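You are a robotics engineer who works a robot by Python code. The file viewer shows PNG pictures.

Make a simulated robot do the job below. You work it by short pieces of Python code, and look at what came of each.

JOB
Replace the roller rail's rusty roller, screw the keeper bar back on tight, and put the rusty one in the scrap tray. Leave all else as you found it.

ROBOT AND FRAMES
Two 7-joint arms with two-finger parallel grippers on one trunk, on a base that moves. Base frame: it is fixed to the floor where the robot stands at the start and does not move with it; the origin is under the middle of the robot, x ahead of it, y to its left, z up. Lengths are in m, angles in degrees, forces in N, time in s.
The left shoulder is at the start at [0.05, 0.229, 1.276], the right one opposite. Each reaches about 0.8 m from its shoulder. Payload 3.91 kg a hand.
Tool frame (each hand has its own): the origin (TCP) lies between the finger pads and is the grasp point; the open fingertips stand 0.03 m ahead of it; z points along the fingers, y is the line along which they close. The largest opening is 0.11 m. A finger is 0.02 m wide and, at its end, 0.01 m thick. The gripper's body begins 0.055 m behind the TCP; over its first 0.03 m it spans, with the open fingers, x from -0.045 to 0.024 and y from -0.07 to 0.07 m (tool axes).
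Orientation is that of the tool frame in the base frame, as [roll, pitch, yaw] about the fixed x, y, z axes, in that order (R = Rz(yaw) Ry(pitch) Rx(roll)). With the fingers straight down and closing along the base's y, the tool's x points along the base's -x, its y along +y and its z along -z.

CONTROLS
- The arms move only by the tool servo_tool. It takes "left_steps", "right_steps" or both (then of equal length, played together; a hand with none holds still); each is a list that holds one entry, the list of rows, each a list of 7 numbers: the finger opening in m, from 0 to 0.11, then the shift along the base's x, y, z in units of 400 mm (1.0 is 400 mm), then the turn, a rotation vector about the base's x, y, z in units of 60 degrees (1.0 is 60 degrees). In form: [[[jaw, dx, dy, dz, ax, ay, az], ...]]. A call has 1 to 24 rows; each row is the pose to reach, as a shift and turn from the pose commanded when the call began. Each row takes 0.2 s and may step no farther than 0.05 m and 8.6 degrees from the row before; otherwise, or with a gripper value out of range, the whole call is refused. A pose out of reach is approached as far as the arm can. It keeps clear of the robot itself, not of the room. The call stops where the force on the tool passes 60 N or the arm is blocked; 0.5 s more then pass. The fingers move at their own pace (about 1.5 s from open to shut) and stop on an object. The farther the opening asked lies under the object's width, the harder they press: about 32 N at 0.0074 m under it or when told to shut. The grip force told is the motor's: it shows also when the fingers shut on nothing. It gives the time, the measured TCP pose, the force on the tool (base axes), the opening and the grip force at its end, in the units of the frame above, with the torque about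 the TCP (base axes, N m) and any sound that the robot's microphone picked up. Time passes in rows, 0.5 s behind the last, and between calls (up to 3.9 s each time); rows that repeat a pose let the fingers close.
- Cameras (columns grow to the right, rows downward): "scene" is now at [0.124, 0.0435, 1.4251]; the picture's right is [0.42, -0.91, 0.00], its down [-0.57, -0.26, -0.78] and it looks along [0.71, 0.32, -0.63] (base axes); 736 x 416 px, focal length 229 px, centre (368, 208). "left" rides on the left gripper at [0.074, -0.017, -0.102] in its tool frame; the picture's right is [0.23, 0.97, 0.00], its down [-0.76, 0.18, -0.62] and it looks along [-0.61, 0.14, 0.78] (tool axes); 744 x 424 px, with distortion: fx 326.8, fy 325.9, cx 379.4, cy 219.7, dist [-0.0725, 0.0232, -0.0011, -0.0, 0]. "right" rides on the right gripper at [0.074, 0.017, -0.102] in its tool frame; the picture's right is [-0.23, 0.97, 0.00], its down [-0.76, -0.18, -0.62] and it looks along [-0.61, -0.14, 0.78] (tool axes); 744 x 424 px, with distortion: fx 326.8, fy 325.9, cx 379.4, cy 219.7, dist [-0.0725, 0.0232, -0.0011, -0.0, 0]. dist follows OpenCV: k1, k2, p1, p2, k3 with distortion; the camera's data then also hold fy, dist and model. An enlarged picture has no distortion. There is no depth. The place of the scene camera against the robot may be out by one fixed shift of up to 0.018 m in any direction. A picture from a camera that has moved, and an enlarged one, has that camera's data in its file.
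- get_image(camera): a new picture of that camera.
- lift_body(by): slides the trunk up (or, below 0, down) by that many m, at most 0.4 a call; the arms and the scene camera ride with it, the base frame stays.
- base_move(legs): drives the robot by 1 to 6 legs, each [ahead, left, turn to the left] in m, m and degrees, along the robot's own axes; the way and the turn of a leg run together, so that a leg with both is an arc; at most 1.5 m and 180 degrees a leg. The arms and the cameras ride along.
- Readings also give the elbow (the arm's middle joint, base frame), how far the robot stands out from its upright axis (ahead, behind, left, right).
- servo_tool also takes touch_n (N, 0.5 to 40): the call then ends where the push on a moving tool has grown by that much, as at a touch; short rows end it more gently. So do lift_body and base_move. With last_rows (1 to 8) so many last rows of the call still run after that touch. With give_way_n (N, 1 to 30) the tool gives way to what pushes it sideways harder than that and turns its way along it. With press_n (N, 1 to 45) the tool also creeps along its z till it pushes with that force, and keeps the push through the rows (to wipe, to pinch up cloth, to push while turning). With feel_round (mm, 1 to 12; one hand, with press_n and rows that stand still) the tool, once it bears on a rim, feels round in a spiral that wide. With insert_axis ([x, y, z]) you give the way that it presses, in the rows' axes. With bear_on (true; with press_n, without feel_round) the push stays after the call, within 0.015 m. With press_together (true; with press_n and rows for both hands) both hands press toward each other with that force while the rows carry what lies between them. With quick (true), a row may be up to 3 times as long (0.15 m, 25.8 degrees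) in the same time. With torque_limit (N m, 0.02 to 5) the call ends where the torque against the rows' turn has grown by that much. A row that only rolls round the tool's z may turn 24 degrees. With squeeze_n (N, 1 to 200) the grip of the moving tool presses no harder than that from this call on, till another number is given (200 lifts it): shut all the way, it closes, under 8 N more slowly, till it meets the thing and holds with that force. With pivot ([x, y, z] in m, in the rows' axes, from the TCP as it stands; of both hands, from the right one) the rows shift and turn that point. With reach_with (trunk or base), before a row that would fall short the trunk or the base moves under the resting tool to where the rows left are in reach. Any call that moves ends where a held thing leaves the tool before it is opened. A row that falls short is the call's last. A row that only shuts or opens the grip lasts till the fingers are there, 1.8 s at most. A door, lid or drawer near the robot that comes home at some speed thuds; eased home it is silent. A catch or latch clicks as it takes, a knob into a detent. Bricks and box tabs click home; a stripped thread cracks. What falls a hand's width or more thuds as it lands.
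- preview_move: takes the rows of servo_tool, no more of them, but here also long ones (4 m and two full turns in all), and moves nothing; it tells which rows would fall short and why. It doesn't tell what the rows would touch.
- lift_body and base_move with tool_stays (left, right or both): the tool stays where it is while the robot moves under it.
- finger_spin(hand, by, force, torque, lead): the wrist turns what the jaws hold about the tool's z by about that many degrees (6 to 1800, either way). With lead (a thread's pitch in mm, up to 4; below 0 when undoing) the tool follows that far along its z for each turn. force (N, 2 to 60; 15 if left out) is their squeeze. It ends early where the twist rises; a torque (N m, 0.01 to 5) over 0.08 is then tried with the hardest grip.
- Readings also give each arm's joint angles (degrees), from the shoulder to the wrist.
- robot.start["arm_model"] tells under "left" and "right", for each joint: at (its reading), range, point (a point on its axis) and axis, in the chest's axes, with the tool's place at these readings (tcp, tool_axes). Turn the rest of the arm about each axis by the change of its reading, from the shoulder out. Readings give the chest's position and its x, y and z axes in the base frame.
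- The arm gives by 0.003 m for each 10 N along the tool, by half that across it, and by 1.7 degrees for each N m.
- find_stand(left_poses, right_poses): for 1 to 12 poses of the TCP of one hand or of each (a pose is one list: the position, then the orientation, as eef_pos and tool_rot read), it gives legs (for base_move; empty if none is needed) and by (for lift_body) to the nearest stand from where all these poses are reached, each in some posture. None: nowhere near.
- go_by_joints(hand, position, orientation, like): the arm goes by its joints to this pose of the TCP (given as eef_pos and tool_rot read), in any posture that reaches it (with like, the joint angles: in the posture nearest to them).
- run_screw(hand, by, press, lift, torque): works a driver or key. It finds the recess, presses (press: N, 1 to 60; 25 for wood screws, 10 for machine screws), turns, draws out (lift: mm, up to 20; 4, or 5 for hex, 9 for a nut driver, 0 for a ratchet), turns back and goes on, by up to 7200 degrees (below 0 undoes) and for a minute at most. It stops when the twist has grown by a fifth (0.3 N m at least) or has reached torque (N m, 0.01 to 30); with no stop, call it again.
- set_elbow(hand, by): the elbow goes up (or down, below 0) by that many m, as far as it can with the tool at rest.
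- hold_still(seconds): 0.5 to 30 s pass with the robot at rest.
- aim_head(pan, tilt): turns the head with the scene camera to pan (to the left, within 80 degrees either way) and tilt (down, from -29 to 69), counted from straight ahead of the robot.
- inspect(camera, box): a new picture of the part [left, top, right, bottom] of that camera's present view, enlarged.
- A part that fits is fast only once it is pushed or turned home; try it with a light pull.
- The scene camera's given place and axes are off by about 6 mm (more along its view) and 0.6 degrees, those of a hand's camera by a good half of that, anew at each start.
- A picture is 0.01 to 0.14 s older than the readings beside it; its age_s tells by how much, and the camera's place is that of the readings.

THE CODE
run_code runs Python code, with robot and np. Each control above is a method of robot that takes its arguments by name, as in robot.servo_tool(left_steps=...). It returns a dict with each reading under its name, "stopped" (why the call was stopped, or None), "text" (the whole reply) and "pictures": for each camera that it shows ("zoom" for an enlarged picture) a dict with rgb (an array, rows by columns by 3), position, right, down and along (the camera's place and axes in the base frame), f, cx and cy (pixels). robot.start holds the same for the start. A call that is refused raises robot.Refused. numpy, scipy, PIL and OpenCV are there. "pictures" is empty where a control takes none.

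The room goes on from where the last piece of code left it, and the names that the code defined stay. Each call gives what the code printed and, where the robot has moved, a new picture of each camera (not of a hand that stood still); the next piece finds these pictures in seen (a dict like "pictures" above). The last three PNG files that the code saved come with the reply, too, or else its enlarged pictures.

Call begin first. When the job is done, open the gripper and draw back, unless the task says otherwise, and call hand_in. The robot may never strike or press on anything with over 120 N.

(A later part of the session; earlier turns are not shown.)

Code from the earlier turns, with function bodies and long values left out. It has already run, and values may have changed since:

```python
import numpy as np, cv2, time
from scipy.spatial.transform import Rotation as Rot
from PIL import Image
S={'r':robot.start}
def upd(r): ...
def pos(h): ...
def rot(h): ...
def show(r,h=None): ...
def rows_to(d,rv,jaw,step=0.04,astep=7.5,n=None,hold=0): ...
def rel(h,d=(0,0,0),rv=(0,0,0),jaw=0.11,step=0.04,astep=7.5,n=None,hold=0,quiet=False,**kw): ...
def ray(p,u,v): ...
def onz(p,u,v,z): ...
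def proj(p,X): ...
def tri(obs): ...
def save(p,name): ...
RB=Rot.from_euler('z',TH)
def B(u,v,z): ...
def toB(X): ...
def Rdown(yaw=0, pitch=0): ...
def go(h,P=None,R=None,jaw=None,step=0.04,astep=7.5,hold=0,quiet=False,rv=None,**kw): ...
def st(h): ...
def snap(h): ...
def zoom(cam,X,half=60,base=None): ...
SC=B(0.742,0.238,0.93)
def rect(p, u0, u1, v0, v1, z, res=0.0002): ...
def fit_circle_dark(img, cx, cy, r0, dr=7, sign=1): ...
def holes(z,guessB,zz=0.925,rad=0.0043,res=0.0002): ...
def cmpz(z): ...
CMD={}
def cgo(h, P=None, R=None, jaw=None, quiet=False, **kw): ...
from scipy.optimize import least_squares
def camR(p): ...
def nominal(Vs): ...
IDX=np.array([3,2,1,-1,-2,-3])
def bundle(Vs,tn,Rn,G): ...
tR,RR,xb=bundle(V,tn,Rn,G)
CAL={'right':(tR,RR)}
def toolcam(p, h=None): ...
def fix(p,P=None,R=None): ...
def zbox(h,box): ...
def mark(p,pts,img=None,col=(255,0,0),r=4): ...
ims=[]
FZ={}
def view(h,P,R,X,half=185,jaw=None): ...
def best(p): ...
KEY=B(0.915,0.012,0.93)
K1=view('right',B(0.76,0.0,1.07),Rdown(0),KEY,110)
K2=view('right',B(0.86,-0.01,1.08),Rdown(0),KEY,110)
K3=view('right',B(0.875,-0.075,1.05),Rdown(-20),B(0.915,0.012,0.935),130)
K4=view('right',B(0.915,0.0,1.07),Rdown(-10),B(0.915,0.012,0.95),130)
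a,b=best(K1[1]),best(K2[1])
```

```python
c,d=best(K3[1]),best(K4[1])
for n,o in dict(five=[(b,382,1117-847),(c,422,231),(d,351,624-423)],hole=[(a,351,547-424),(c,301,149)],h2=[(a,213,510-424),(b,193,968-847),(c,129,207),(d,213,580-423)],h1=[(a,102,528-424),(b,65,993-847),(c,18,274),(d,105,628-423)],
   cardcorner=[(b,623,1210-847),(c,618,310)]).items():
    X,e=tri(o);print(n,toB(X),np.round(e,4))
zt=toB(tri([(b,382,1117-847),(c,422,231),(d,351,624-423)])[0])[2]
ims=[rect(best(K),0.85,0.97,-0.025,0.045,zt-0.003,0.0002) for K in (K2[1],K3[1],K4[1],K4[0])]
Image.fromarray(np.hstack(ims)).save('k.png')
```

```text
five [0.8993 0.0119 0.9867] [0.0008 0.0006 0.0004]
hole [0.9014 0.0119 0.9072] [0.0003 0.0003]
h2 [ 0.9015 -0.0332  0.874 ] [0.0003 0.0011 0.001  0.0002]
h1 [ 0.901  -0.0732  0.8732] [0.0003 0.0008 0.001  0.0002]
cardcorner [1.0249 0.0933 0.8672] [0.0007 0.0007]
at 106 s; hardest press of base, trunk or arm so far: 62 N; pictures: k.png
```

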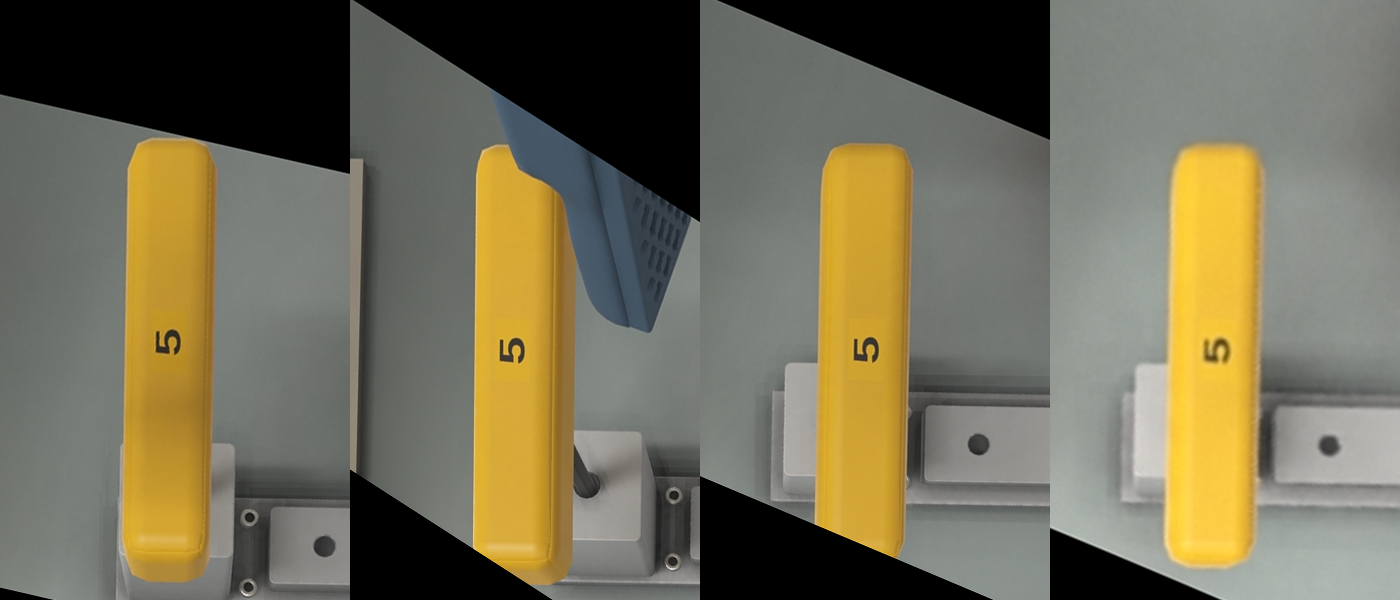

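```python
CMD['left']=[pos('left').copy(),rot('left')]
cgo('left',B(0.70,0.42,1.08),Rdown(0))
VL=[]
VL.append(view('left',B(0.745,0.25,1.08),Rdown(0),SC,185))
VL.append(view('left',B(0.745,0.236,1.0),Rdown(-45),SC,230))
print(S['r']['text'])
```

```text
left B [0.7025 0.4219 1.0804] yaw/ry/rx [-0.1  0.1  0. ] F [-1.3 -0.3  0.6] T [ 0.01 -0.    0.01] gap 0.11 g 0.0 
   j [-55.4, 147.0, 47.5, 116.4, 109.0, -59.7, 67.4] elbowB [0.586 0.655 1.416] stopped: None t 107.9
err [-37.6 142.1  -1.3] [-0.01  0.1  -0.2 ] None [-66.3, 146.9, 61.1, 113.2, 103.1, -68.7, 72.6] elbow [0.607 0.656 1.374]
err [-37.4 157.7  74.3] [-0.56  0.27 41.9 ] None [-66.9, 146.4, 60.8, 113.6, 102.4, -67.9, 69.6] elbow [0.607 0.657 1.368]
clock: 110.0
left_eef_pos: [0.6459, 0.4883, 1.0743]
left_tool_rot: [-179.4, -0.1, -175.1]
left_force: [1.6, 0.0, 0.7]
left_mean force: [0.15, 0.18, 0.29]
left_torque: [0.01, 0.02, 0.0]
left_finger_gap: 0.11
left_grasp_force: 0.0
left_joint angles: [-66.9, 146.4, 60.8, 113.6, 102.4, -67.9, 69.6]
left_elbow: [0.51, 0.7351, 1.368]
right_eef_pos: [0.9067, 0.1252, 1.0677]
right_tool_rot: [180.0, -0.3, 178.3]
right_force: [-0.3, 0.2, -0.6]
right_mean force: [0.0, 0.14, 0.15]
right_torque: [-0.01, 0.01, 0.01]
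right_finger_gap: 0.1099
right_grasp_force: 0.1
right_joint angles: [99.7, 28.0, -116.4, 52.8, -69.5, 78.6, -149.7]
right_elbow: [0.6403, 0.003, 1.3161]
trunk travel left (down, up): [-0.496, 0.007]
robot x, y, heading: [0.2615, 0.3129, 8.0]
stands out: [0.659, 0.295, 0.455, 0.428]
chest position: [0.2651, 0.3114, 1.2762]
chest axes: [[0.9906, 0.1371, 0.0], [-0.1371, 0.9906, 0.0], [0.0, 0.0, 1.0]]
head pan, tilt: [0.0, 38.1]
hardest press of base, trunk or arm so far: 62 N
stops so far: 1
at 110 s; hardest press of base, trunk or arm so far: 62 N; pictures: scene, left, 206_zoom.png, 210_zoom.png
```

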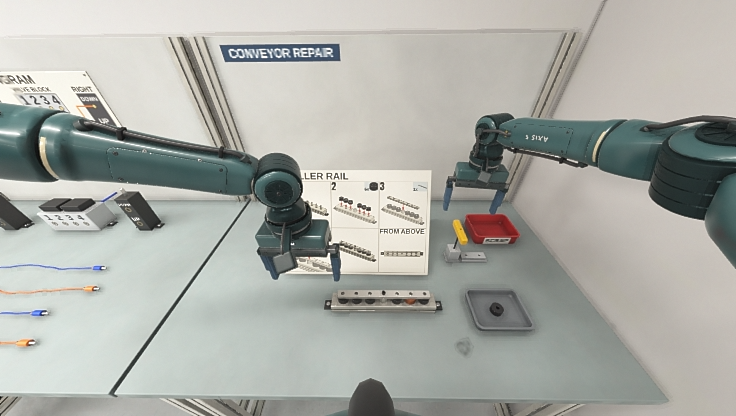

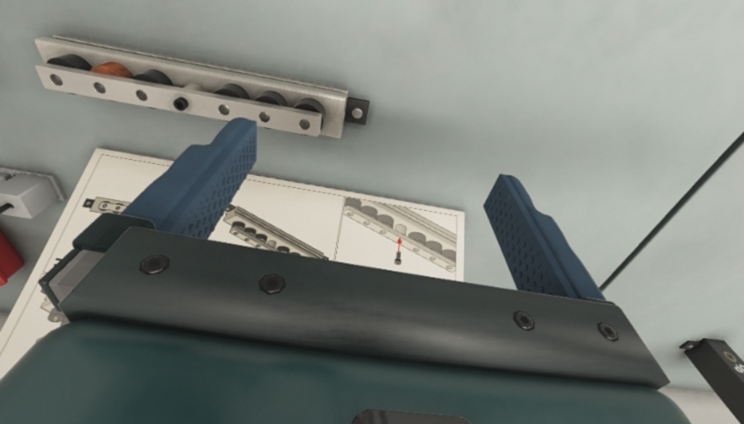

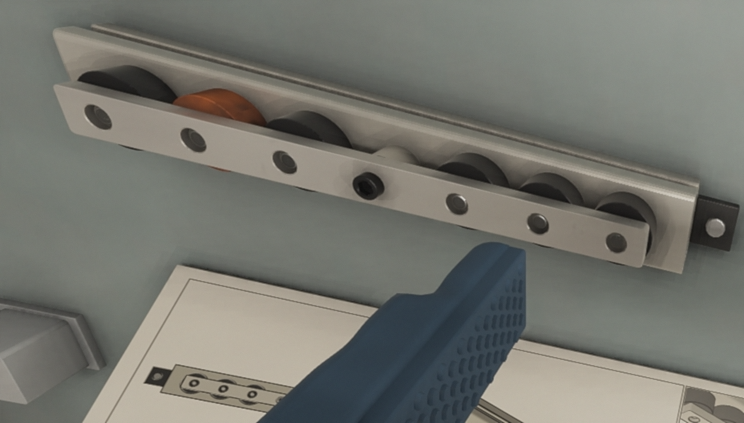

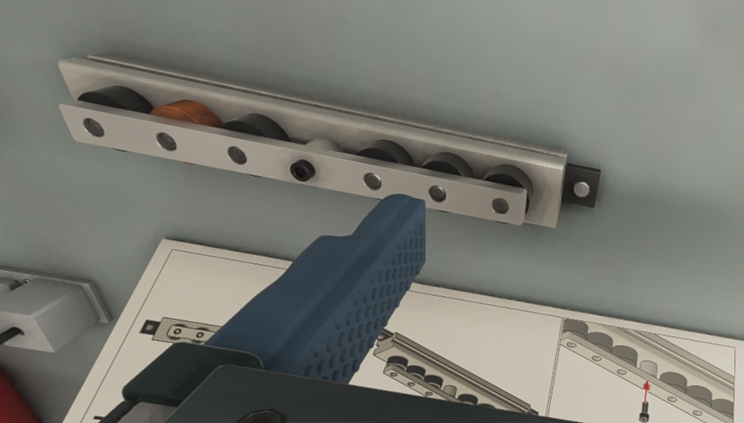

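```python
AM=robot.start['arm_model']
def fk(h,q):
    m=AM[h]; R=Rot.identity(); t=np.zeros(3); pts=[]
    for i in range(7):
        p=np.array(m['point'][i]); a=np.array(m['axis'][i]); a=a/np.linalg.norm(a)
        pts.append(R.apply(p)+t)
        Ri=Rot.from_rotvec(a*np.radians(q[i]-m['at'][i]))
        t=R.apply(p-Ri.apply(p))+t; R=R*Ri
    C=Rot.from_matrix(np.array(S['r']['chest axes']).T); c=np.array(S['r']['chest position'])
    return C.apply(R.apply(m['tcp'])+t)+c, C*R*Rot.from_matrix(np.array(m['tool_axes']).T), C.apply(np.array(pts))+c
def ik(h,P,R,q0,w=0.0003):
    rg=np.array(AM[h]['range'])
    def f(q):
        p,r,_=fk(h,q); return np.r_[(p-P)*10,(r*R.inv()).as_rotvec(),(q-q0)*w]
    s=least_squares(f,np.clip(q0,rg[:,0]+3,rg[:,1]-3),bounds=(rg[:,0]+2,rg[:,1]-2))
    return s.x,np.linalg.norm(s.fun[:6])
for h in ('left','right'):
    p_,r_,pts=fk(h,S['r'][h+'_joint angles']); print(p_-pos(h),(r_*rot(h).inv()).as_rotvec(degrees=True),pts[3],S['r'][h+'_elbow'])
_cgo=cgo
def cgo(h,P=None,R=None,jaw=None,quiet=False,**kw):
    r=_cgo(h,P,R,jaw,quiet,**kw)
    e=np.linalg.norm(pos(h)-CMD[h][0]); ea=np.degrees((rot(h)*CMD[h][1].inv()).magnitude())
    if 'short' in r['text'] or e>0.008 or ea>3:
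        print('!! SHORT',round(e,4),round(ea,1),r['text'].split('\n')[-2:]); 
        CMD[h]=[pos(h).copy(),rot(h)]
        raise RuntimeError('fell short')
    return r
CMD['left']=[pos('left').copy(),rot('left')]
cgo('left',B(0.62,0.66,1.15),Rdown(0))
q=np.array(S['r']['left_joint angles'])
q1,e=ik('left',pos('left'),rot('left'),np.array([q[0]+180-40,180-q[1],q[2]-180+40,*q[3:]])); print(q1,e)
for s in np.linspace(0,1,9):
    p_,r_,pts=fk('left',q+(q1-q)*s); print(np.round(toB(p_),3),np.round(toB(pts[3]),3),np.round(r_.apply([0,0,1]),2))
for P,R in [(B(0.747,0.235,0.93),Rdown(-90)),(B(0.747,0.235,0.93),Rdown(90)),(B(0.70,0.48,1.03),Rdown(-90))]:
    q2,e=ik('left',P,R,q1); print(np.round(q2),e,toB(fk('left',q2)[2][3]))
```

```text
[ 0.0005 -0.0007  0.0014] [ 0.0683 -0.0419 -0.0632] [0.5096 0.735  1.3723] [0.51, 0.7351, 1.368]
[0.0011 0.0008 0.0032] [-0.0219  0.0289 -0.0446] [0.6408 0.0013 1.315 ] [0.6403, 0.003, 1.3161]
left B [0.621  0.658  1.1515] yaw/ry/rx [-0.2 -0.5 -0.1] F [0.6 1.1 0.9] T [ 0.03 -0.03 -0.01] gap 0.11 g 0.1 
   j [-27.4, 88.1, 42.3, 125.8, 97.1, -102.6, 35.3] elbowB [0.373 0.809 1.27 ] stopped: None t 112.1
[ 112.1696   91.6816  -98.1901  125.8494   97.5548 -101.1891   34.8886] 6.718988770936158e-06
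[0.622 0.657 1.153] [0.372 0.811 1.273] [ 0.01  0.   -1.  ]
[0.624 0.654 1.153] [0.375 0.811 1.274] [ 0.01  0.   -1.  ]
[0.625 0.652 1.154] [0.377 0.81  1.277] [ 0.01  0.01 -1.  ]
[0.625 0.653 1.155] [0.378 0.81  1.279] [ 0.01  0.01 -1.  ]
[0.625 0.654 1.155] [0.377 0.81  1.281] [ 0.01  0.02 -1.  ]
[0.624 0.655 1.155] [0.375 0.811 1.283] [ 0.01  0.02 -1.  ]
[0.623 0.657 1.155] [0.372 0.811 1.283] [ 0.01  0.02 -1.  ]
[0.622 0.658 1.153] [0.37  0.811 1.281] [ 0.01  0.01 -1.  ]
[0.621 0.658 1.152] [0.368 0.811 1.278] [ 0.01 -0.   -1.  ]
[  79.    5. -104.   79.   82.  -73.  -14.] 0.0006387891230917973 [0.66   0.5081 1.2113]
[ 73.   6. -97.  79.  75. -79. 165.] 0.0009176095765341106 [0.6526 0.5134 1.1839]
[  92.   53. -104.  118.   86.  -79.  -25.] 0.0004074915303473493 [0.5571 0.7376 1.2806]
at 112 s; hardest press of base, trunk or arm so far: 62 N; pictures: scene, left
```

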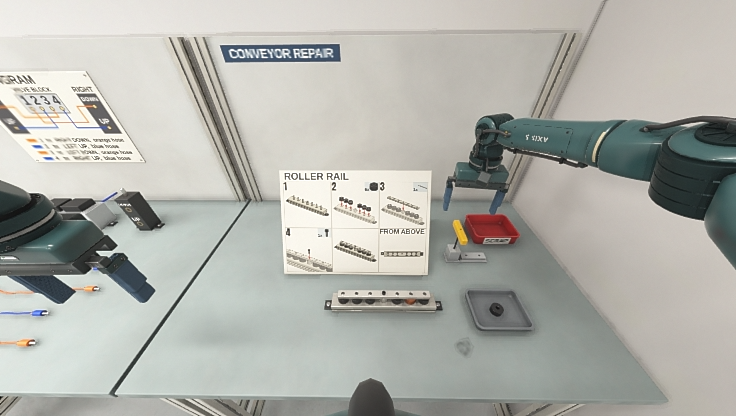

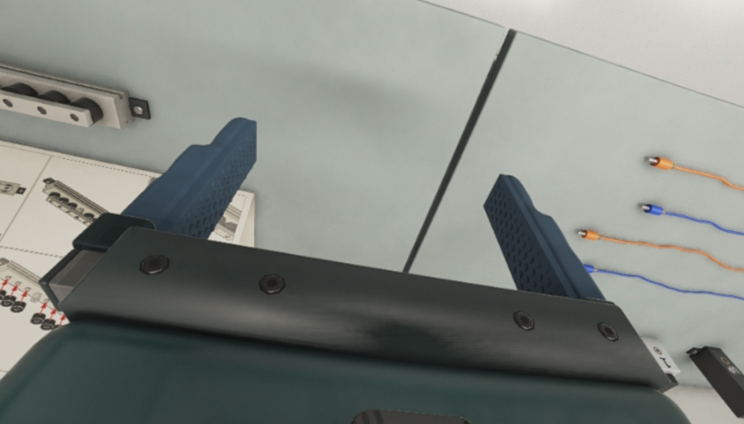

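```python
r=upd(robot.go_by_joints(hand='left',position=list(S['r']['left_eef_pos']),orientation=list(S['r']['left_tool_rot']),like=[float(x) for x in q1])); st('left'); print(r['text'].split('\n')[-3:])
CMD['left']=[pos('left').copy(),rot('left')]
if S['r']['left_joint angles'][0]>60:
    cgo('left',B(0.70,0.42,1.08),Rdown(0))
    VL=[]
    VL.append(view('left',B(0.745,0.25,1.08),Rdown(0),SC,185))
    VL.append(view('left',B(0.745,0.236,1.0),Rdown(-45),SC,230))
Image.new('RGB',(8,8)).save('x.png')
```

```text
left B [0.6204 0.6582 1.1515] yaw/ry/rx [ 0.1 -0.6  0.1] F [0.  0.8 0.1] T [ 0.03 -0.01  0.01] gap 0.11 g 0.0 
   j [-33.4, 87.5, 46.3, 126.2, 95.6, -101.3, 35.2] elbowB [0.368 0.812 1.28 ] stopped: None t 116.9
['head pan, tilt: [0.0, 38.1]', 'hardest press of base, trunk or arm so far: 62 N', 'stops so far: 1']
at 117 s; hardest press of base, trunk or arm so far: 62 N; pictures: scene, x.png
```

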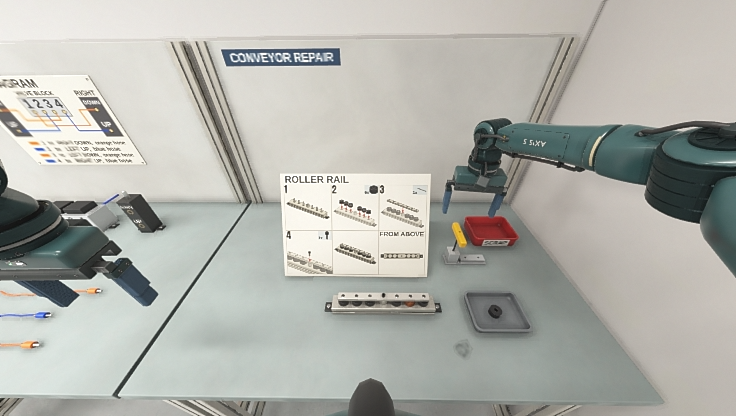

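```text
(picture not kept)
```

```python
print(S['r']['chest position'],S['r']['trunk travel left (down, up)']); st('right')
P=B(0.68,0.55,1.14); R=Rdown(0)
q=np.array(S['r']['left_joint angles'])
q2,e=ik('left',P,R,np.array([100,60,-104,120,90,-90,40.])); print(q2,e)
for s in np.linspace(0,1,9):
    p_,r_,pts=fk('left',q+(q2-q)*s); print(np.round(toB(p_),3),np.round(toB(pts[3]),3),np.round(r_.apply([0,0,1]),2))
r=upd(robot.go_by_joints(hand='left',position=[float(x) for x in P],orientation=[float(x) for x in R.as_euler('xyz',degrees=True)],like=[float(x) for x in q2])); st('left'); print(r['text'])
CMD['left']=[P.copy(),R]
```

```text
[0.2638, 0.311, 1.2856] [-0.496, 0.007]
right B [ 0.9153 -0.0021  1.0677] yaw/ry/rx [-9.7  0.3  0.1] F [-0.1 -0.4 -0.9] T [ 0.01 -0.    0.02] gap 0.1099 g 0.0 
   j [98.6, 27.9, -116.5, 52.6, -69.8, 77.6, -149.8] elbowB [ 0.635 -0.086  1.317] stopped: None t 116.9
[105.774   67.9083 -99.1708 121.7841  97.8788 -91.5536  53.6266] 7.940957691000051e-05
[0.62  0.657 1.151] [0.368 0.81  1.279] [ 0.01  0.   -1.  ]
[0.623 0.65  1.141] [0.368 0.81  1.264] [ 0.02 -0.06 -1.  ]
[0.629 0.634 1.131] [0.376 0.808 1.25 ] [ 0.03 -0.12 -0.99]
[0.638 0.613 1.125] [0.392 0.805 1.239] [ 0.03 -0.18 -0.98]
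[0.649 0.589 1.122] [0.414 0.801 1.236] [ 0.02 -0.21 -0.98]
[0.658 0.567 1.123] [0.438 0.796 1.242] [ 0.01 -0.2  -0.98]
[0.667 0.55  1.126] [0.461 0.791 1.259] [ 0.   -0.17 -0.99]
[0.674 0.544 1.132] [0.478 0.785 1.285] [-0.  -0.1 -1. ]
[0.68 0.55 1.14] [0.486 0.78  1.319] [-0. -0. -1.]
left B [0.6807 0.5501 1.1421] yaw/ry/rx [-0.1  0.1 -0.1] F [0.3 0.3 0.3] T [-0.02  0.03 -0.03] gap 0.11 g 0.0 
   j [102.5, 68.2, -94.9, 121.7, 97.7, -93.2, 53.4] elbowB [0.488 0.782 1.313] stopped: None t 121.9
clock: 121.9
left_eef_pos: [0.5975, 0.6395, 1.1421]
left_tool_rot: [-179.9, -0.1, -172.1]
left_force: [0.3, 0.3, 0.3]
left_torque: [-0.02, 0.03, -0.03]
left_finger_gap: 0.11
left_grasp_force: 0.0
left_joint angles: [102.5, 68.2, -94.9, 121.7, 97.7, -93.2, 53.4]
left_elbow: [0.3747, 0.8425, 1.3131]
right_eef_pos: [0.9074, 0.1271, 1.0715]
right_tool_rot: [180.0, -0.3, 178.3]
right_force: [-0.1, 0.0, 0.9]
right_torque: [-0.02, -0.03, 0.0]
right_finger_gap: 0.1099
right_grasp_force: 0.0
right_joint angles: [99.5, 27.6, -118.2, 52.6, -68.3, 77.1, -150.0]
right_elbow: [0.6408, 0.0045, 1.3229]
trunk travel left (down, up): [-0.506, -0.003]
robot x, y, heading: [0.2615, 0.3129, 8.0]
stands out: [0.659, 0.295, 0.573, 0.426]
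chest position: [0.2638, 0.3111, 1.2856]
chest axes: [[0.9906, 0.1371, 0.0], [-0.1371, 0.9906, -0.0001], [0.0, 0.0001, 1.0]]
head pan, tilt: [0.0, 38.1]
hardest press of base, trunk or arm so far: 62 N
stops so far: 1
at 122 s; hardest press of base, trunk or arm so far: 62 N; pictures: scene, left
```

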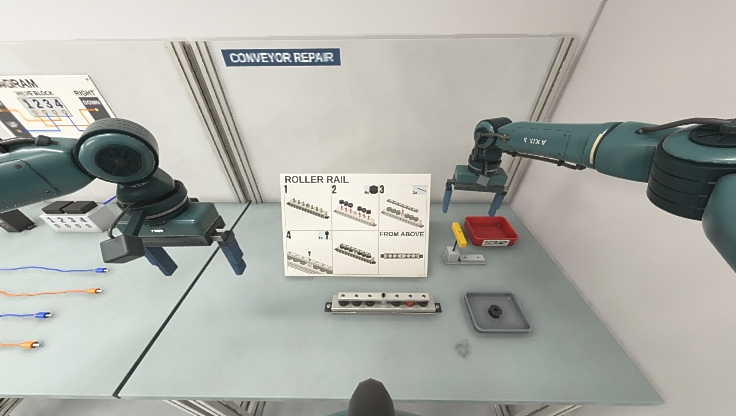

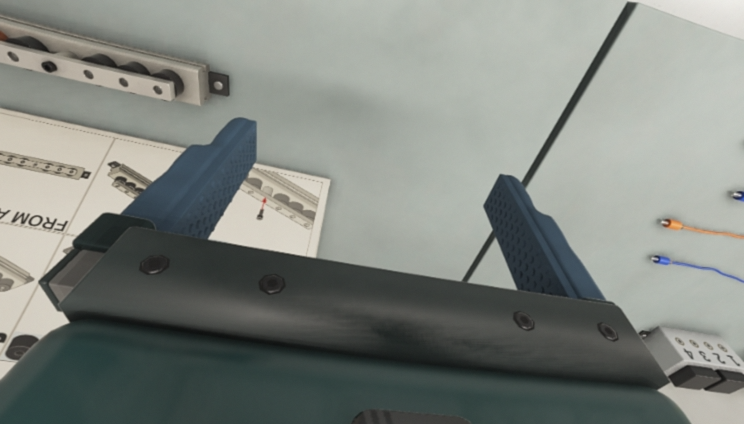

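```python
cgo('left',B(0.70,0.42,1.08),Rdown(0))
VL=[]
for P,R in [((0.745,0.25,1.10),Rdown(0)),((0.745,0.25,0.99),Rdown(0)),((0.745,0.236,0.99),Rdown(-45)),((0.745,0.236,0.99),Rdown(-90)),((0.745,0.26,1.09),Rdown(-90)),((0.745,0.236,1.0),Rdown(-135)),((0.745,0.236,1.0),Rdown(-180)),((0.745,0.236,1.09),Rdown(-180)),
            ((0.745,0.236,1.05),Rdown(-135)),((0.745,0.236,1.0),Rdown(-90,15)),((0.745,0.27,1.0),Rdown(-90))]:
    VL.append(view('left',B(*P),R,SC,230))
G=[(0.747-np.sin(np.radians(-0.99))*0.0315*i,0.2345+0.0315*i) for i in IDX]
tnL,RnL,s1,s2=nominal(VL); print(tnL,s1,s2)
tL,RL,xl=bundle(VL,tnL,RnL,G)
CAL['left']=(tL,RL)
Image.new('RGB',(8,8)).save('x.png')
```

```text
left B [0.7027 0.4201 1.0823] yaw/ry/rx [-0.1  0.1 -0.2] F [0.2 0.4 0.6] T [0.01 0.01 0.01] gap 0.11 g 0.0 
   j [94.7, 43.5, -98.0, 116.3, 91.2, -84.0, 72.3] elbowB [0.596 0.699 1.302] stopped: None t 123.8
err [ 0.8 -1.4  2.6] [ 0.1   0.01 -0.2 ] None [94.4, 10.5, -94.2, 88.7, 94.3, -86.7, 77.8] elbow [0.664 0.539 1.307]
err [ 2.8 -1.9 -0.6] [-0.  -0.  -0.2] None [85.1, 9.1, -102.0, 85.4, 86.0, -76.8, 77.2] elbow [0.663 0.53  1.248]
err [-0.2  0.   2.2] [-0.06 -0.08  0.1 ] None [86.2, 6.9, -102.4, 84.1, 87.5, -76.6, 33.2] elbow [0.664 0.515 1.249]
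err [-1.4 -0.2  3.3] [-0.21  0.07  0.2 ] None [85.2, 6.9, -102.4, 83.7, 86.7, -76.6, -12.0] elbow [0.664 0.517 1.253]
err [1.6 1.4 4.2] [-0.21  0.07  0.2 ] None [96.1, 12.7, -96.0, 90.5, 96.0, -85.2, -12.5] elbow [0.661 0.549 1.307]
err [-0.5 -0.4  3.6] [0.26 0.18 0.1 ] None [86.4, 6.8, -101.3, 84.2, 87.6, -78.2, -56.9] elbow [0.668 0.515 1.255]
err [ 0.7 -1.1  1.5] [-0.01  0.1  -0.  ] None [88.3, 7.0, -102.0, 84.7, 89.6, -77.6, -102.0] elbow [0.667 0.52  1.256]
err [ 1.1 -0.9  3.8] [-0.01  0.1  -0.  ] None [96.0, 8.3, -95.4, 86.4, 96.4, -85.8, -102.3] elbow [0.663 0.525 1.305]
err [-0.4  0.6  1.6] [-0.08  0.06 -0.  ] None [92.7, 8.0, -98.9, 86.6, 93.3, -81.6, -56.7] elbow [0.665 0.524 1.284]
err [-1.4  0.5  3.3] [ 0. -0.  0.] None [90.1, 8.0, -106.3, 95.8, 72.7, -73.8, 2.5] elbow [0.667 0.523 1.271]
err [-1.  -1.4  2.1] [ 0.1   0.01 -0.  ] None [87.7, 13.2, -102.4, 90.3, 87.5, -77.1, -12.2] elbow [0.661 0.552 1.256]
[ 0.0741 -0.0172 -0.102 ] [0.0007 0.0008 0.0009] [0.0935 0.0877 0.0458]
n obs 55 rms 0.4704403647997067 pix rms 0.09875445675735647
dt mm [-1.5374  0.8689 -0.6528] [0.5223 0.5849 1.8623] drot [ 0.1232 -0.1741 -0.1658] [0.107  0.2247 0.2743]
centre [0.7473 0.2348 0.9158] [0.0002 0.0002 0.0019] ang -1.2656403288600704 pitch 0.03352402600421833 0.00013491233945679015
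[[ 0.05 -0.48 -0.03 -0.12 -0.03  0.01]
 [-0.64  1.21  0.84  0.01 -0.02  0.01]
 [-0.   -0.54 -0.06 -0.01  0.05  0.07]
 [ 1.09  0.55 -0.55  0.06 -0.03  0.03]
 [-0.71 -0.3  -0.08 -0.02  0.03  0.03]
 [ 0.1  -0.49 -0.65 -0.01  0.   -0.01]
 [-0.8   0.36  0.64 -0.09  0.02 -0.1 ]
 [-0.07  0.69  0.29  0.03 -0.06 -0.07]
 [-0.09 -0.3   0.49 -0.04 -0.06  0.01]
 [ 0.46  0.15 -0.25 -0.05  0.01 -0.01]
 [-0.61  0.79 -0.51  0.   -0.01  0.02]]
at 147 s; hardest press of base, trunk or arm so far: 62 N; pictures: scene, left, x.png
```

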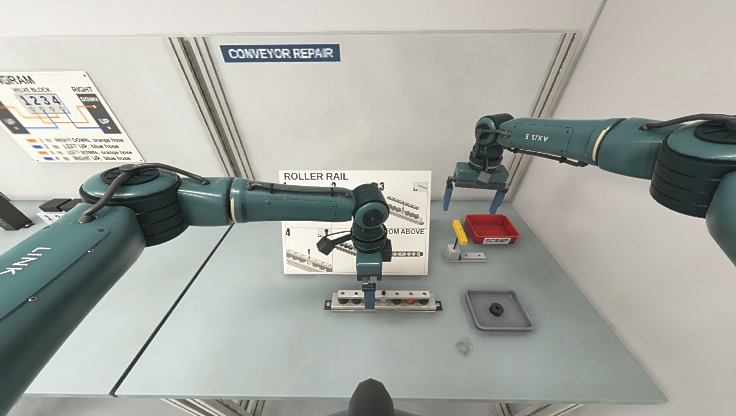

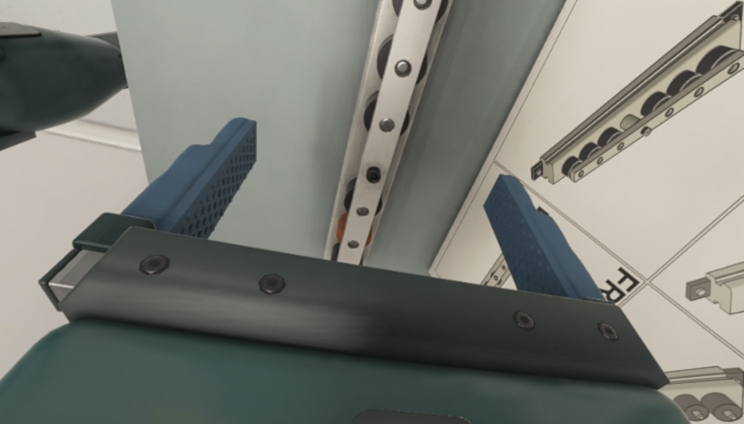

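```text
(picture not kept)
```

```python
CMD['left'][0][2]+=0.0024
def Rtilt(yaw,ax,deg): return Rot.from_rotvec(RB.apply(ax)*np.radians(deg))*Rdown(yaw)
RLV=Rtilt(-91,[1,0,0],-35); print(toB(RLV.apply([0,0,1])))
cgo('left',B(0.745,0.39,1.03),Rdown(-91))
cgo('left',B(0.745,0.39,0.995),RLV)
CMD['right']=[pos('right').copy(),rot('right')]
cgo('right',B(0.89,-0.10,1.07),Rdown(-10),jaw=0.02)
K5=view('right',B(0.89,-0.10,1.0),Rdown(-10),B(0.901,0.012,0.94),110)
```

```text
[ 0.     -0.5736 -0.8192]
left B [0.7464 0.3911 1.0286] yaw/ry/rx [-91.1   0.1  -0.3] F [-0.4 -0.  -0.6] T [ 0.01 -0.01 -0.02] gap 0.11 g 0.0 
   j [92.1, 34.3, -102.5, 103.2, 89.3, -78.4, -22.3] elbowB [0.622 0.656 1.278] stopped: None t 148.6
left B [0.7454 0.3896 0.9954] yaw/ry/rx [-91.1  -0.3 -34.8] F [ 0.4 -0.3 -0.2] T [ 0.    0.01 -0.01] gap 0.11 g 0.0 
   j [72.8, 50.3, -92.0, 103.2, 100.6, -50.8, -47.6] elbowB [0.556 0.727 1.221] stopped: None t 150.0
right B [ 0.8894 -0.1003  1.07  ] yaw/ry/rx [-9.8  0.2 -0.4] F [ 0.  -0.4  0.2] T [ 0.03 -0.01  0.01] gap 0.0294 g 0.1 
   j [101.0, 40.2, -118.5, 57.2, -71.2, 77.2, -157.5] elbowB [ 0.6   -0.143  1.321] stopped: None t 151.1
err [-0.1  0.9 -0.8] [-0.21 -0.19  0.1 ] None [93.1, 38.2, -119.7, 54.2, -71.1, 69.3, -158.3] elbow [ 0.608 -0.136  1.291]
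at 153 s; hardest press of base, trunk or arm so far: 62 N; pictures: scene, right, left, 270_zoom.png
```

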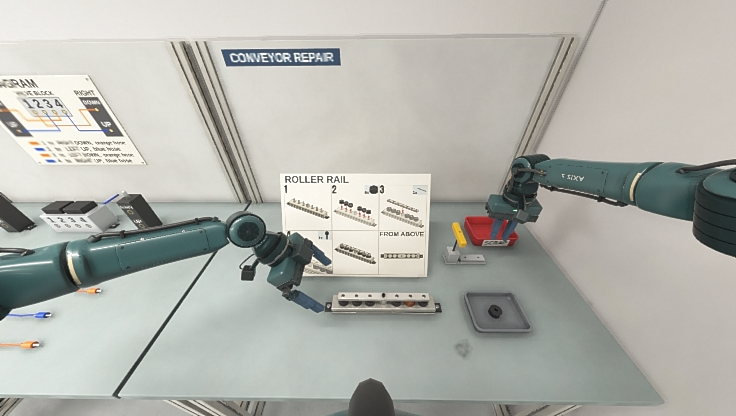

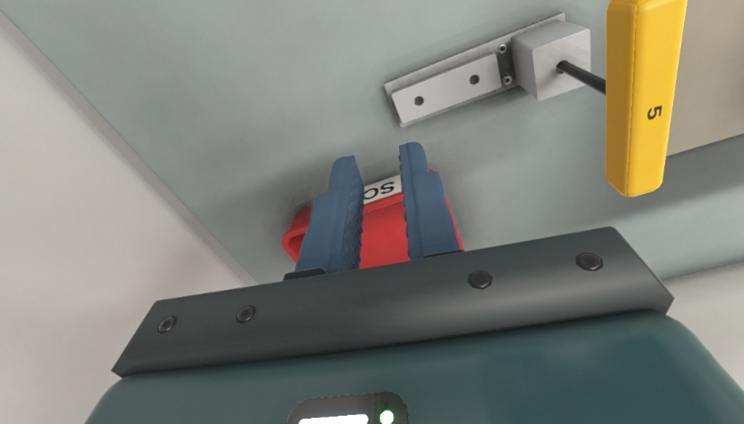

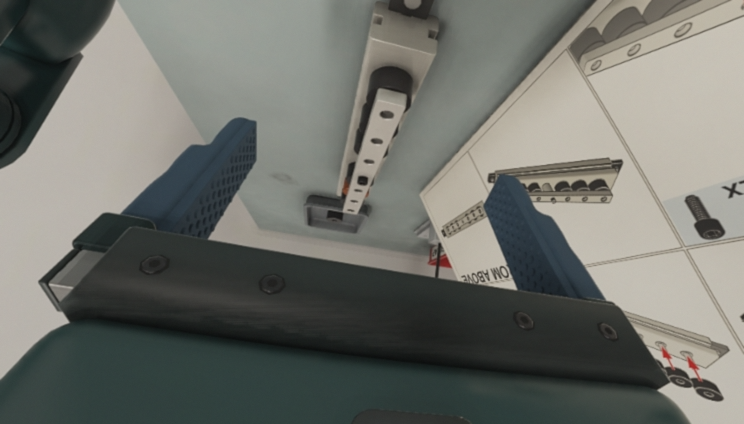

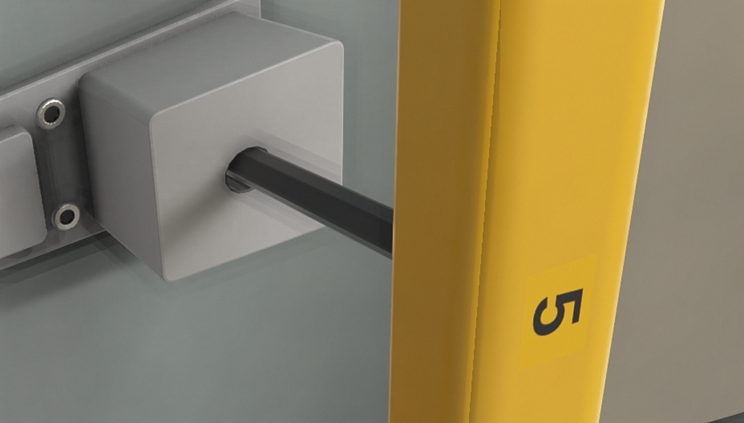

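```python
def rectp(p,O,ex,ey,w,h,res=0.0002):
    # plane through O (bench coords, picture centre); ex = picture right, ey = picture up
    xs=(np.arange(w)-w/2)*res; ys=-(np.arange(h)-h/2)*res
    Xg,Yg=np.meshgrid(xs,ys)
    Pb=np.array(O)+Xg.ravel()[:,None]*np.array(ex,float)+Yg.ravel()[:,None]*np.array(ey,float)
    X=RB.apply(Pb)-np.array(p['position'])
    c=np.stack([X@p['right'],X@p['down'],X@p['along']],1)
    x=c[:,0]/c[:,2]; y=c[:,1]/c[:,2]
    if p.get('dist') is not None:
        k1,k2,p1,p2_,k3=p['dist']; r2=x*x+y*y; f=1+k1*r2+k2*r2*r2+k3*r2**3
        x,y=x*f+2*p1*x*y+p2_*(r2+2*x*x), y*f+p1*(r2+2*y*y)+2*p2_*x*y
    mx=(p['cx']+p['f']*x).reshape(h,w).astype(np.float32); my=(p['cy']+p.get('fy',p['f'])*y).reshape(h,w).astype(np.float32)
    return cv2.remap(np.asarray(p['rgb']).astype(np.uint8),mx,my,cv2.INTER_CUBIC)
def grid(im,step=50,col=(0,255,255)):
    im=im.copy(); h,w=im.shape[:2]; ov=im.copy()
    for x in range((w//2)%step,w,step): cv2.line(ov,(x,0),(x,h),col if x!=w//2 else (255,0,0),1)
    for y in range((h//2)%step,h,step): cv2.line(ov,(0,y),(w,y),col if y!=h//2 else (255,0,0),1)
    return cv2.addWeighted(ov,0.4,im,0.6,0)
e_=best(K5[1])
print('five',[toB(tri([(b,382,1117-847),(c,422,231),(d,351,624-423),(e_,558,313)])[0])])
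print('hole',[toB(tri([(a,351,547-424),(c,301,149),(e_,247,170)])[0])])
zl=fix(zoom('left',B(0.9,0.012,0.94),62)); zs=zoom('scene',B(0.9,0.012,0.94),62)
O=(0.9005,0.012,0.94)
ims=[rectp(e_,O,(1,0,0),(0,0,1),500,600),rectp(zl,O,(1,0,0),(0,0,1),500,600),rectp(zs,O,(0,-1,0),(0,0,1),400,600)]
Image.fromarray(np.hstack([grid(i) for i in ims])).save('k.png')
```

```text
five [array([0.8998, 0.0119, 0.9857])]
hole [array([0.9028, 0.0117, 0.9046])]
at 153 s; hardest press of base, trunk or arm so far: 62 N; pictures: k.png
```

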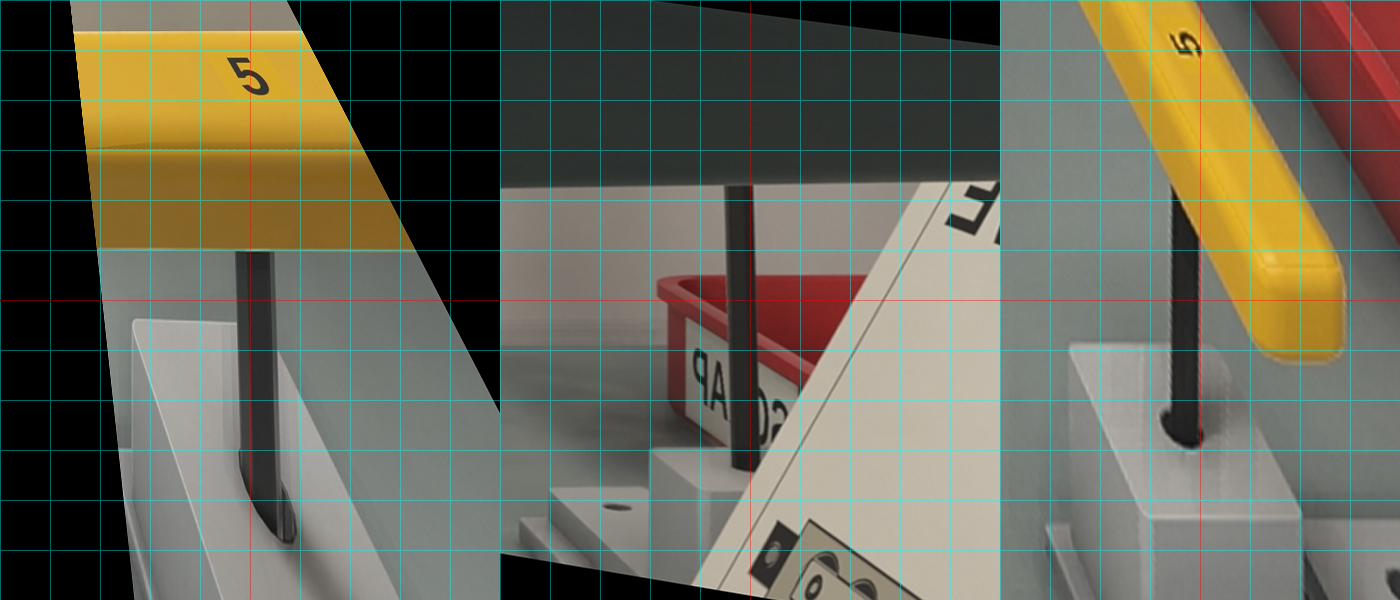

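```python
RK=Rdown(-1,1.5)
cgo('right',B(0.89,-0.10,1.05),Rdown(-10),jaw=0.05,quiet=True)
cgo('right',B(0.898,0.012,1.05),RK,quiet=True)
cgo('right',B(0.899,0.012,1.025),RK,hold=2)
def toolrect(p,zt,w=500,h=300,res=0.0002,cx=0,cy=0):
    # view onto the tool-frame plane z=zt : picture right = -x tool, up = +y tool
    q=toolcam(p); 
    xs=cx-(np.arange(w)-w/2)*res; ys=cy-(np.arange(h)-h/2)*res
    Xg,Yg=np.meshgrid(xs,ys); X=np.stack([Xg.ravel(),Yg.ravel(),np.full(Xg.size,zt)],1)-q['position']
    c=np.stack([X@q['right'],X@q['down'],X@q['along']],1); x=c[:,0]/c[:,2]; y=c[:,1]/c[:,2]
    if p.get('dist') is not None:
        k1,k2,p1,p2_,k3=p['dist']; r2=x*x+y*y; f=1+k1*r2+k2*r2*r2+k3*r2**3
        x,y=x*f+2*p1*x*y+p2_*(r2+2*x*x), y*f+p1*(r2+2*y*y)+2*p2_*x*y
    return cv2.remap(np.asarray(p['rgb']).astype(np.uint8),(p['cx']+p['f']*x).reshape(h,w).astype(np.float32),(p['cy']+p.get('fy',p['f'])*y).reshape(h,w).astype(np.float32),cv2.INTER_CUBIC)
z=zbox('right',[200,40,560,245])
Image.fromarray(grid(toolrect(z,1.025-0.986,600,300))).save('k.png')
```

```text
right B [0.8997 0.0152 1.024 ] yaw/ry/rx [-1.3 -1.3 -0.3] F [ 0.1 -0.1  0.1] T [ 0.01 -0.    0.03] gap 0.0496 g 0.0 
   j [96.4, 29.8, -118.6, 61.4, -73.0, 69.7, -151.3] elbowB [ 0.632 -0.097  1.305] stopped: None t 155.3
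at 155 s; hardest press of base, trunk or arm so far: 62 N; pictures: scene, right, k.png
```

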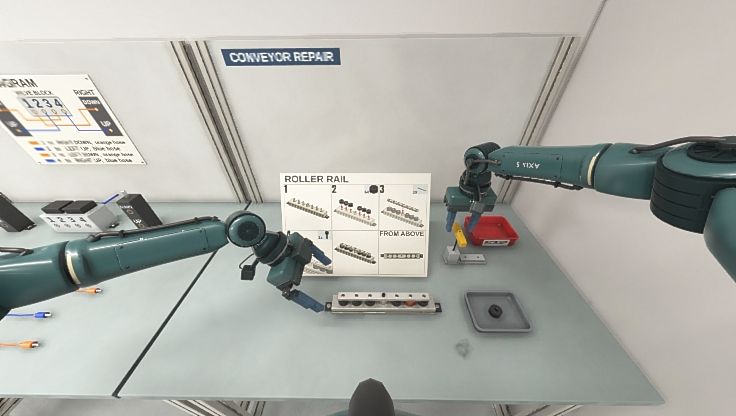

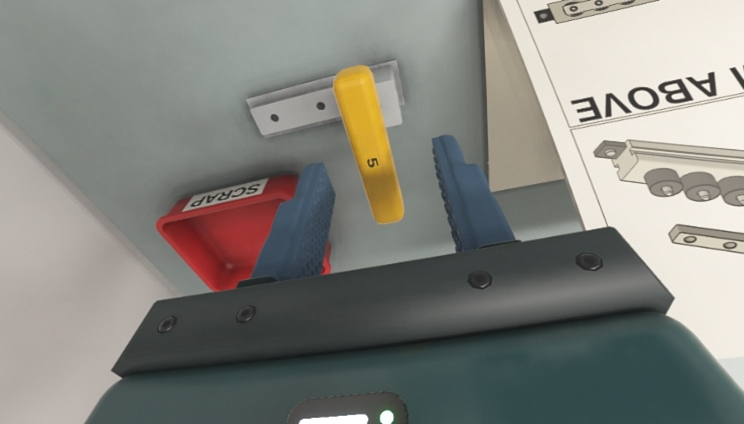

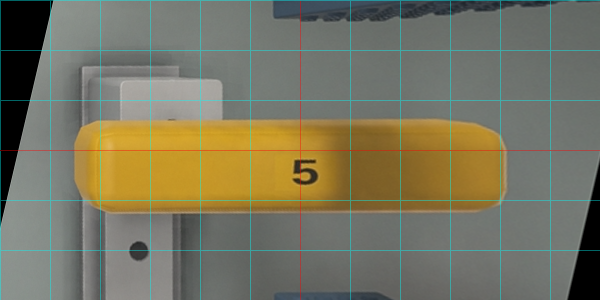

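```python
def nudge(h,dB=(0,0,0),R=None,**kw): return cgo(h,CMD[h][0]+RB.apply(dB),R,**kw)
nudge('right',(0.001,-0.004,0),quiet=True)
nudge('right',(0.0013,0,-0.049),step=0.015,hold=2,touch_n=8)
z=zbox('right',[200,60,560,265])
Image.fromarray(np.vstack([grid(toolrect(z,-0.011,600,300)),cv2.resize(np.asarray(z['rgb']).astype(np.uint8),(600,342))])).save('k.png')
```

```text
right B [0.9032 0.0104 0.975 ] yaw/ry/rx [-1.4 -1.4 -0.2] F [-0.3 -0.7 -0.6] T [-0.03  0.02  0.01] gap 0.0496 g 0.0 
   j [90.4, 28.0, -118.3, 56.3, -74.0, 65.9, -153.6] elbowB [ 0.636 -0.088  1.278] stopped: None t 158.4
at 158 s; hardest press of base, trunk or arm so far: 62 N; pictures: scene, right, k.png
```

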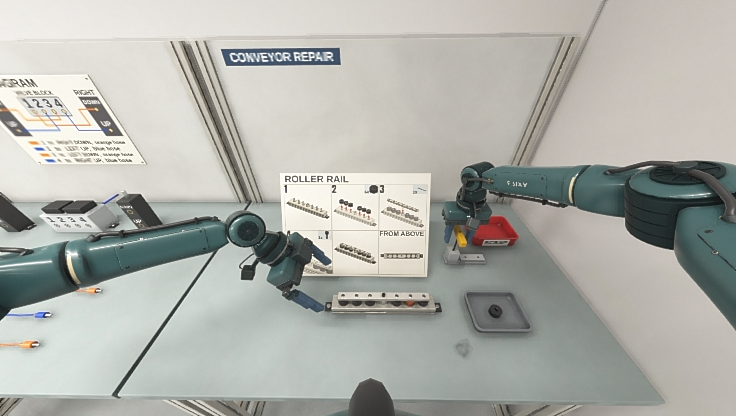

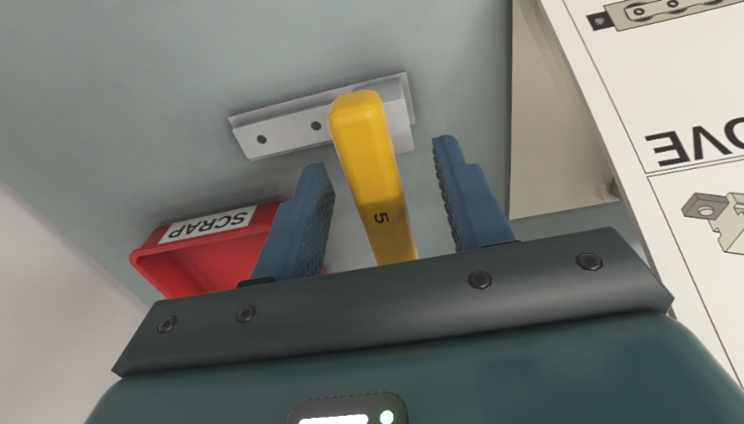

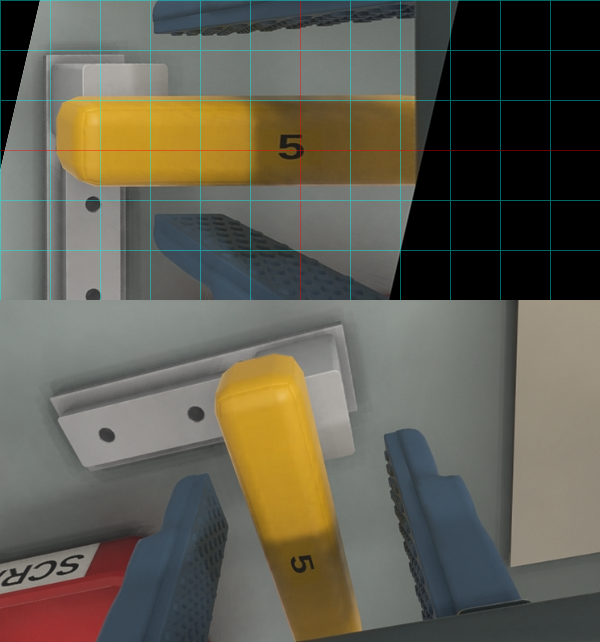

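```python
nudge('right',(-0.002,0.0007,0),jaw=0.03,hold=3)
z0=zbox('right',[200,60,560,265])
r=cgo('right',jaw=0.0,hold=3)
z=zbox('right',[200,60,560,265])
KEYGRASP=dict(cmd=(CMD['right'][0].copy(),CMD['right'][1]),read=(pos('right').copy(),rot('right')),img=snap('right'),z=z)
Image.fromarray(np.vstack([grid(toolrect(z0,-0.011,600,300)),grid(toolrect(z,-0.011,600,300))])).save('k.png')
```

```text
right B [0.8995 0.0098 0.9754] yaw/ry/rx [-1.4 -1.4 -0.2] F [ 0.7 -0.8  0.2] T [0.   0.02 0.05] gap 0.0297 g 0.0 
   j [90.6, 28.4, -118.5, 57.2, -74.2, 65.8, -153.2] elbowB [ 0.635 -0.091  1.279] stopped: None t 159.3
right B [0.8996 0.0099 0.9755] yaw/ry/rx [-1.4 -1.4 -0.2] F [0.5 0.9 0.2] T [ 0.01 -0.02  0.07] gap 0.0174 g 31.6 
   j [90.6, 28.4, -118.4, 57.2, -74.2, 65.7, -153.2] elbowB [ 0.635 -0.091  1.279] stopped: None t 160.7
at 161 s; hardest press of base, trunk or arm so far: 62 N; pictures: scene, right, k.png
```

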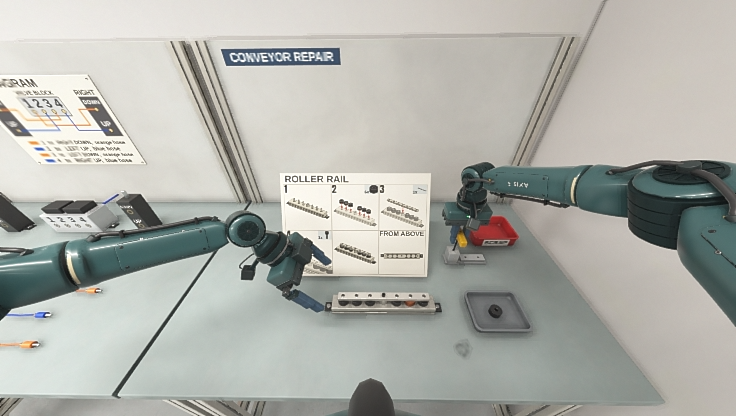

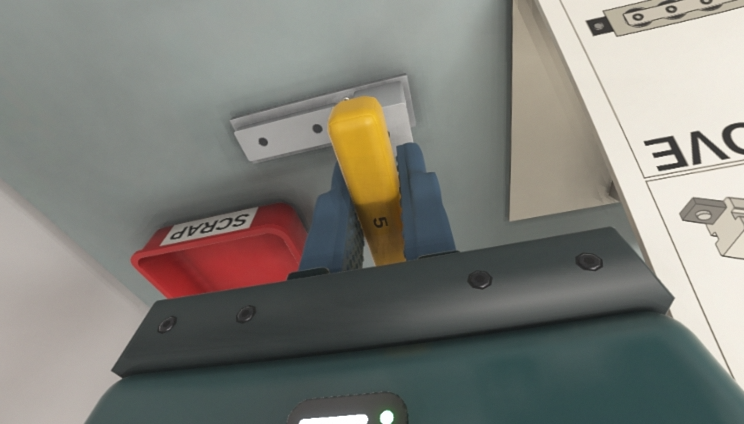

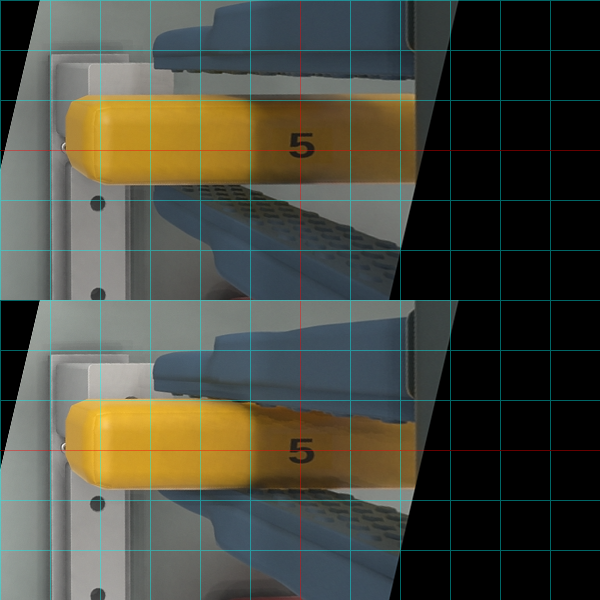

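```python
nudge('right',(-0.0005,0,0.02),step=0.01,touch_n=10)
nudge('right',(-0.0012,0,0.045),step=0.015,touch_n=10)
nudge('right',(0,0,0.02),hold=2)
zl=fix(zoom('left',B(0.9,0.012,0.94),62)); zs=zoom('scene',B(0.9,0.012,0.96),62)
O=(0.9005,0.012,0.94)
ims=[rectp(zl,O,(1,0,0),(0,0,1),500,600),rectp(zs,O,(0,-1,0),(0,0,1),400,600)]
Image.fromarray(np.hstack([grid(i) for i in ims])).save('k.png')
```

```text
right B [0.8995 0.0119 0.9955] yaw/ry/rx [-1.4 -1.4 -0.2] F [ 0.9  0.5 -0.5] T [-0.02 -0.04 -0.02] gap 0.0174 g 32.1 
   j [92.9, 29.4, -118.1, 59.4, -74.3, 67.6, -152.3] elbowB [ 0.633 -0.094  1.292] stopped: None t 161.9
right B [0.8966 0.0104 1.0417] yaw/ry/rx [-1.4 -1.4 -0.2] F [ 0.3 -0.  -0.5] T [ 0.01 -0.01 -0.02] gap 0.0174 g 31.8 
   j [98.7, 30.7, -118.9, 62.5, -72.2, 71.2, -151.6] elbowB [ 0.628 -0.101  1.317] stopped: None t 164.1
right B [0.8976 0.0109 1.0598] yaw/ry/rx [-1.4 -1.4 -0.2] F [ 1.1 -0.3 -0.1] T [-0.02 -0.03  0.05] gap 0.0174 g 32.0 
   j [100.6, 31.3, -118.3, 63.5, -71.9, 73.1, -151.3] elbowB [ 0.627 -0.106  1.325] stopped: None t 164.9
at 165 s; hardest press of base, trunk or arm so far: 62 N; pictures: scene, right, k.png
```

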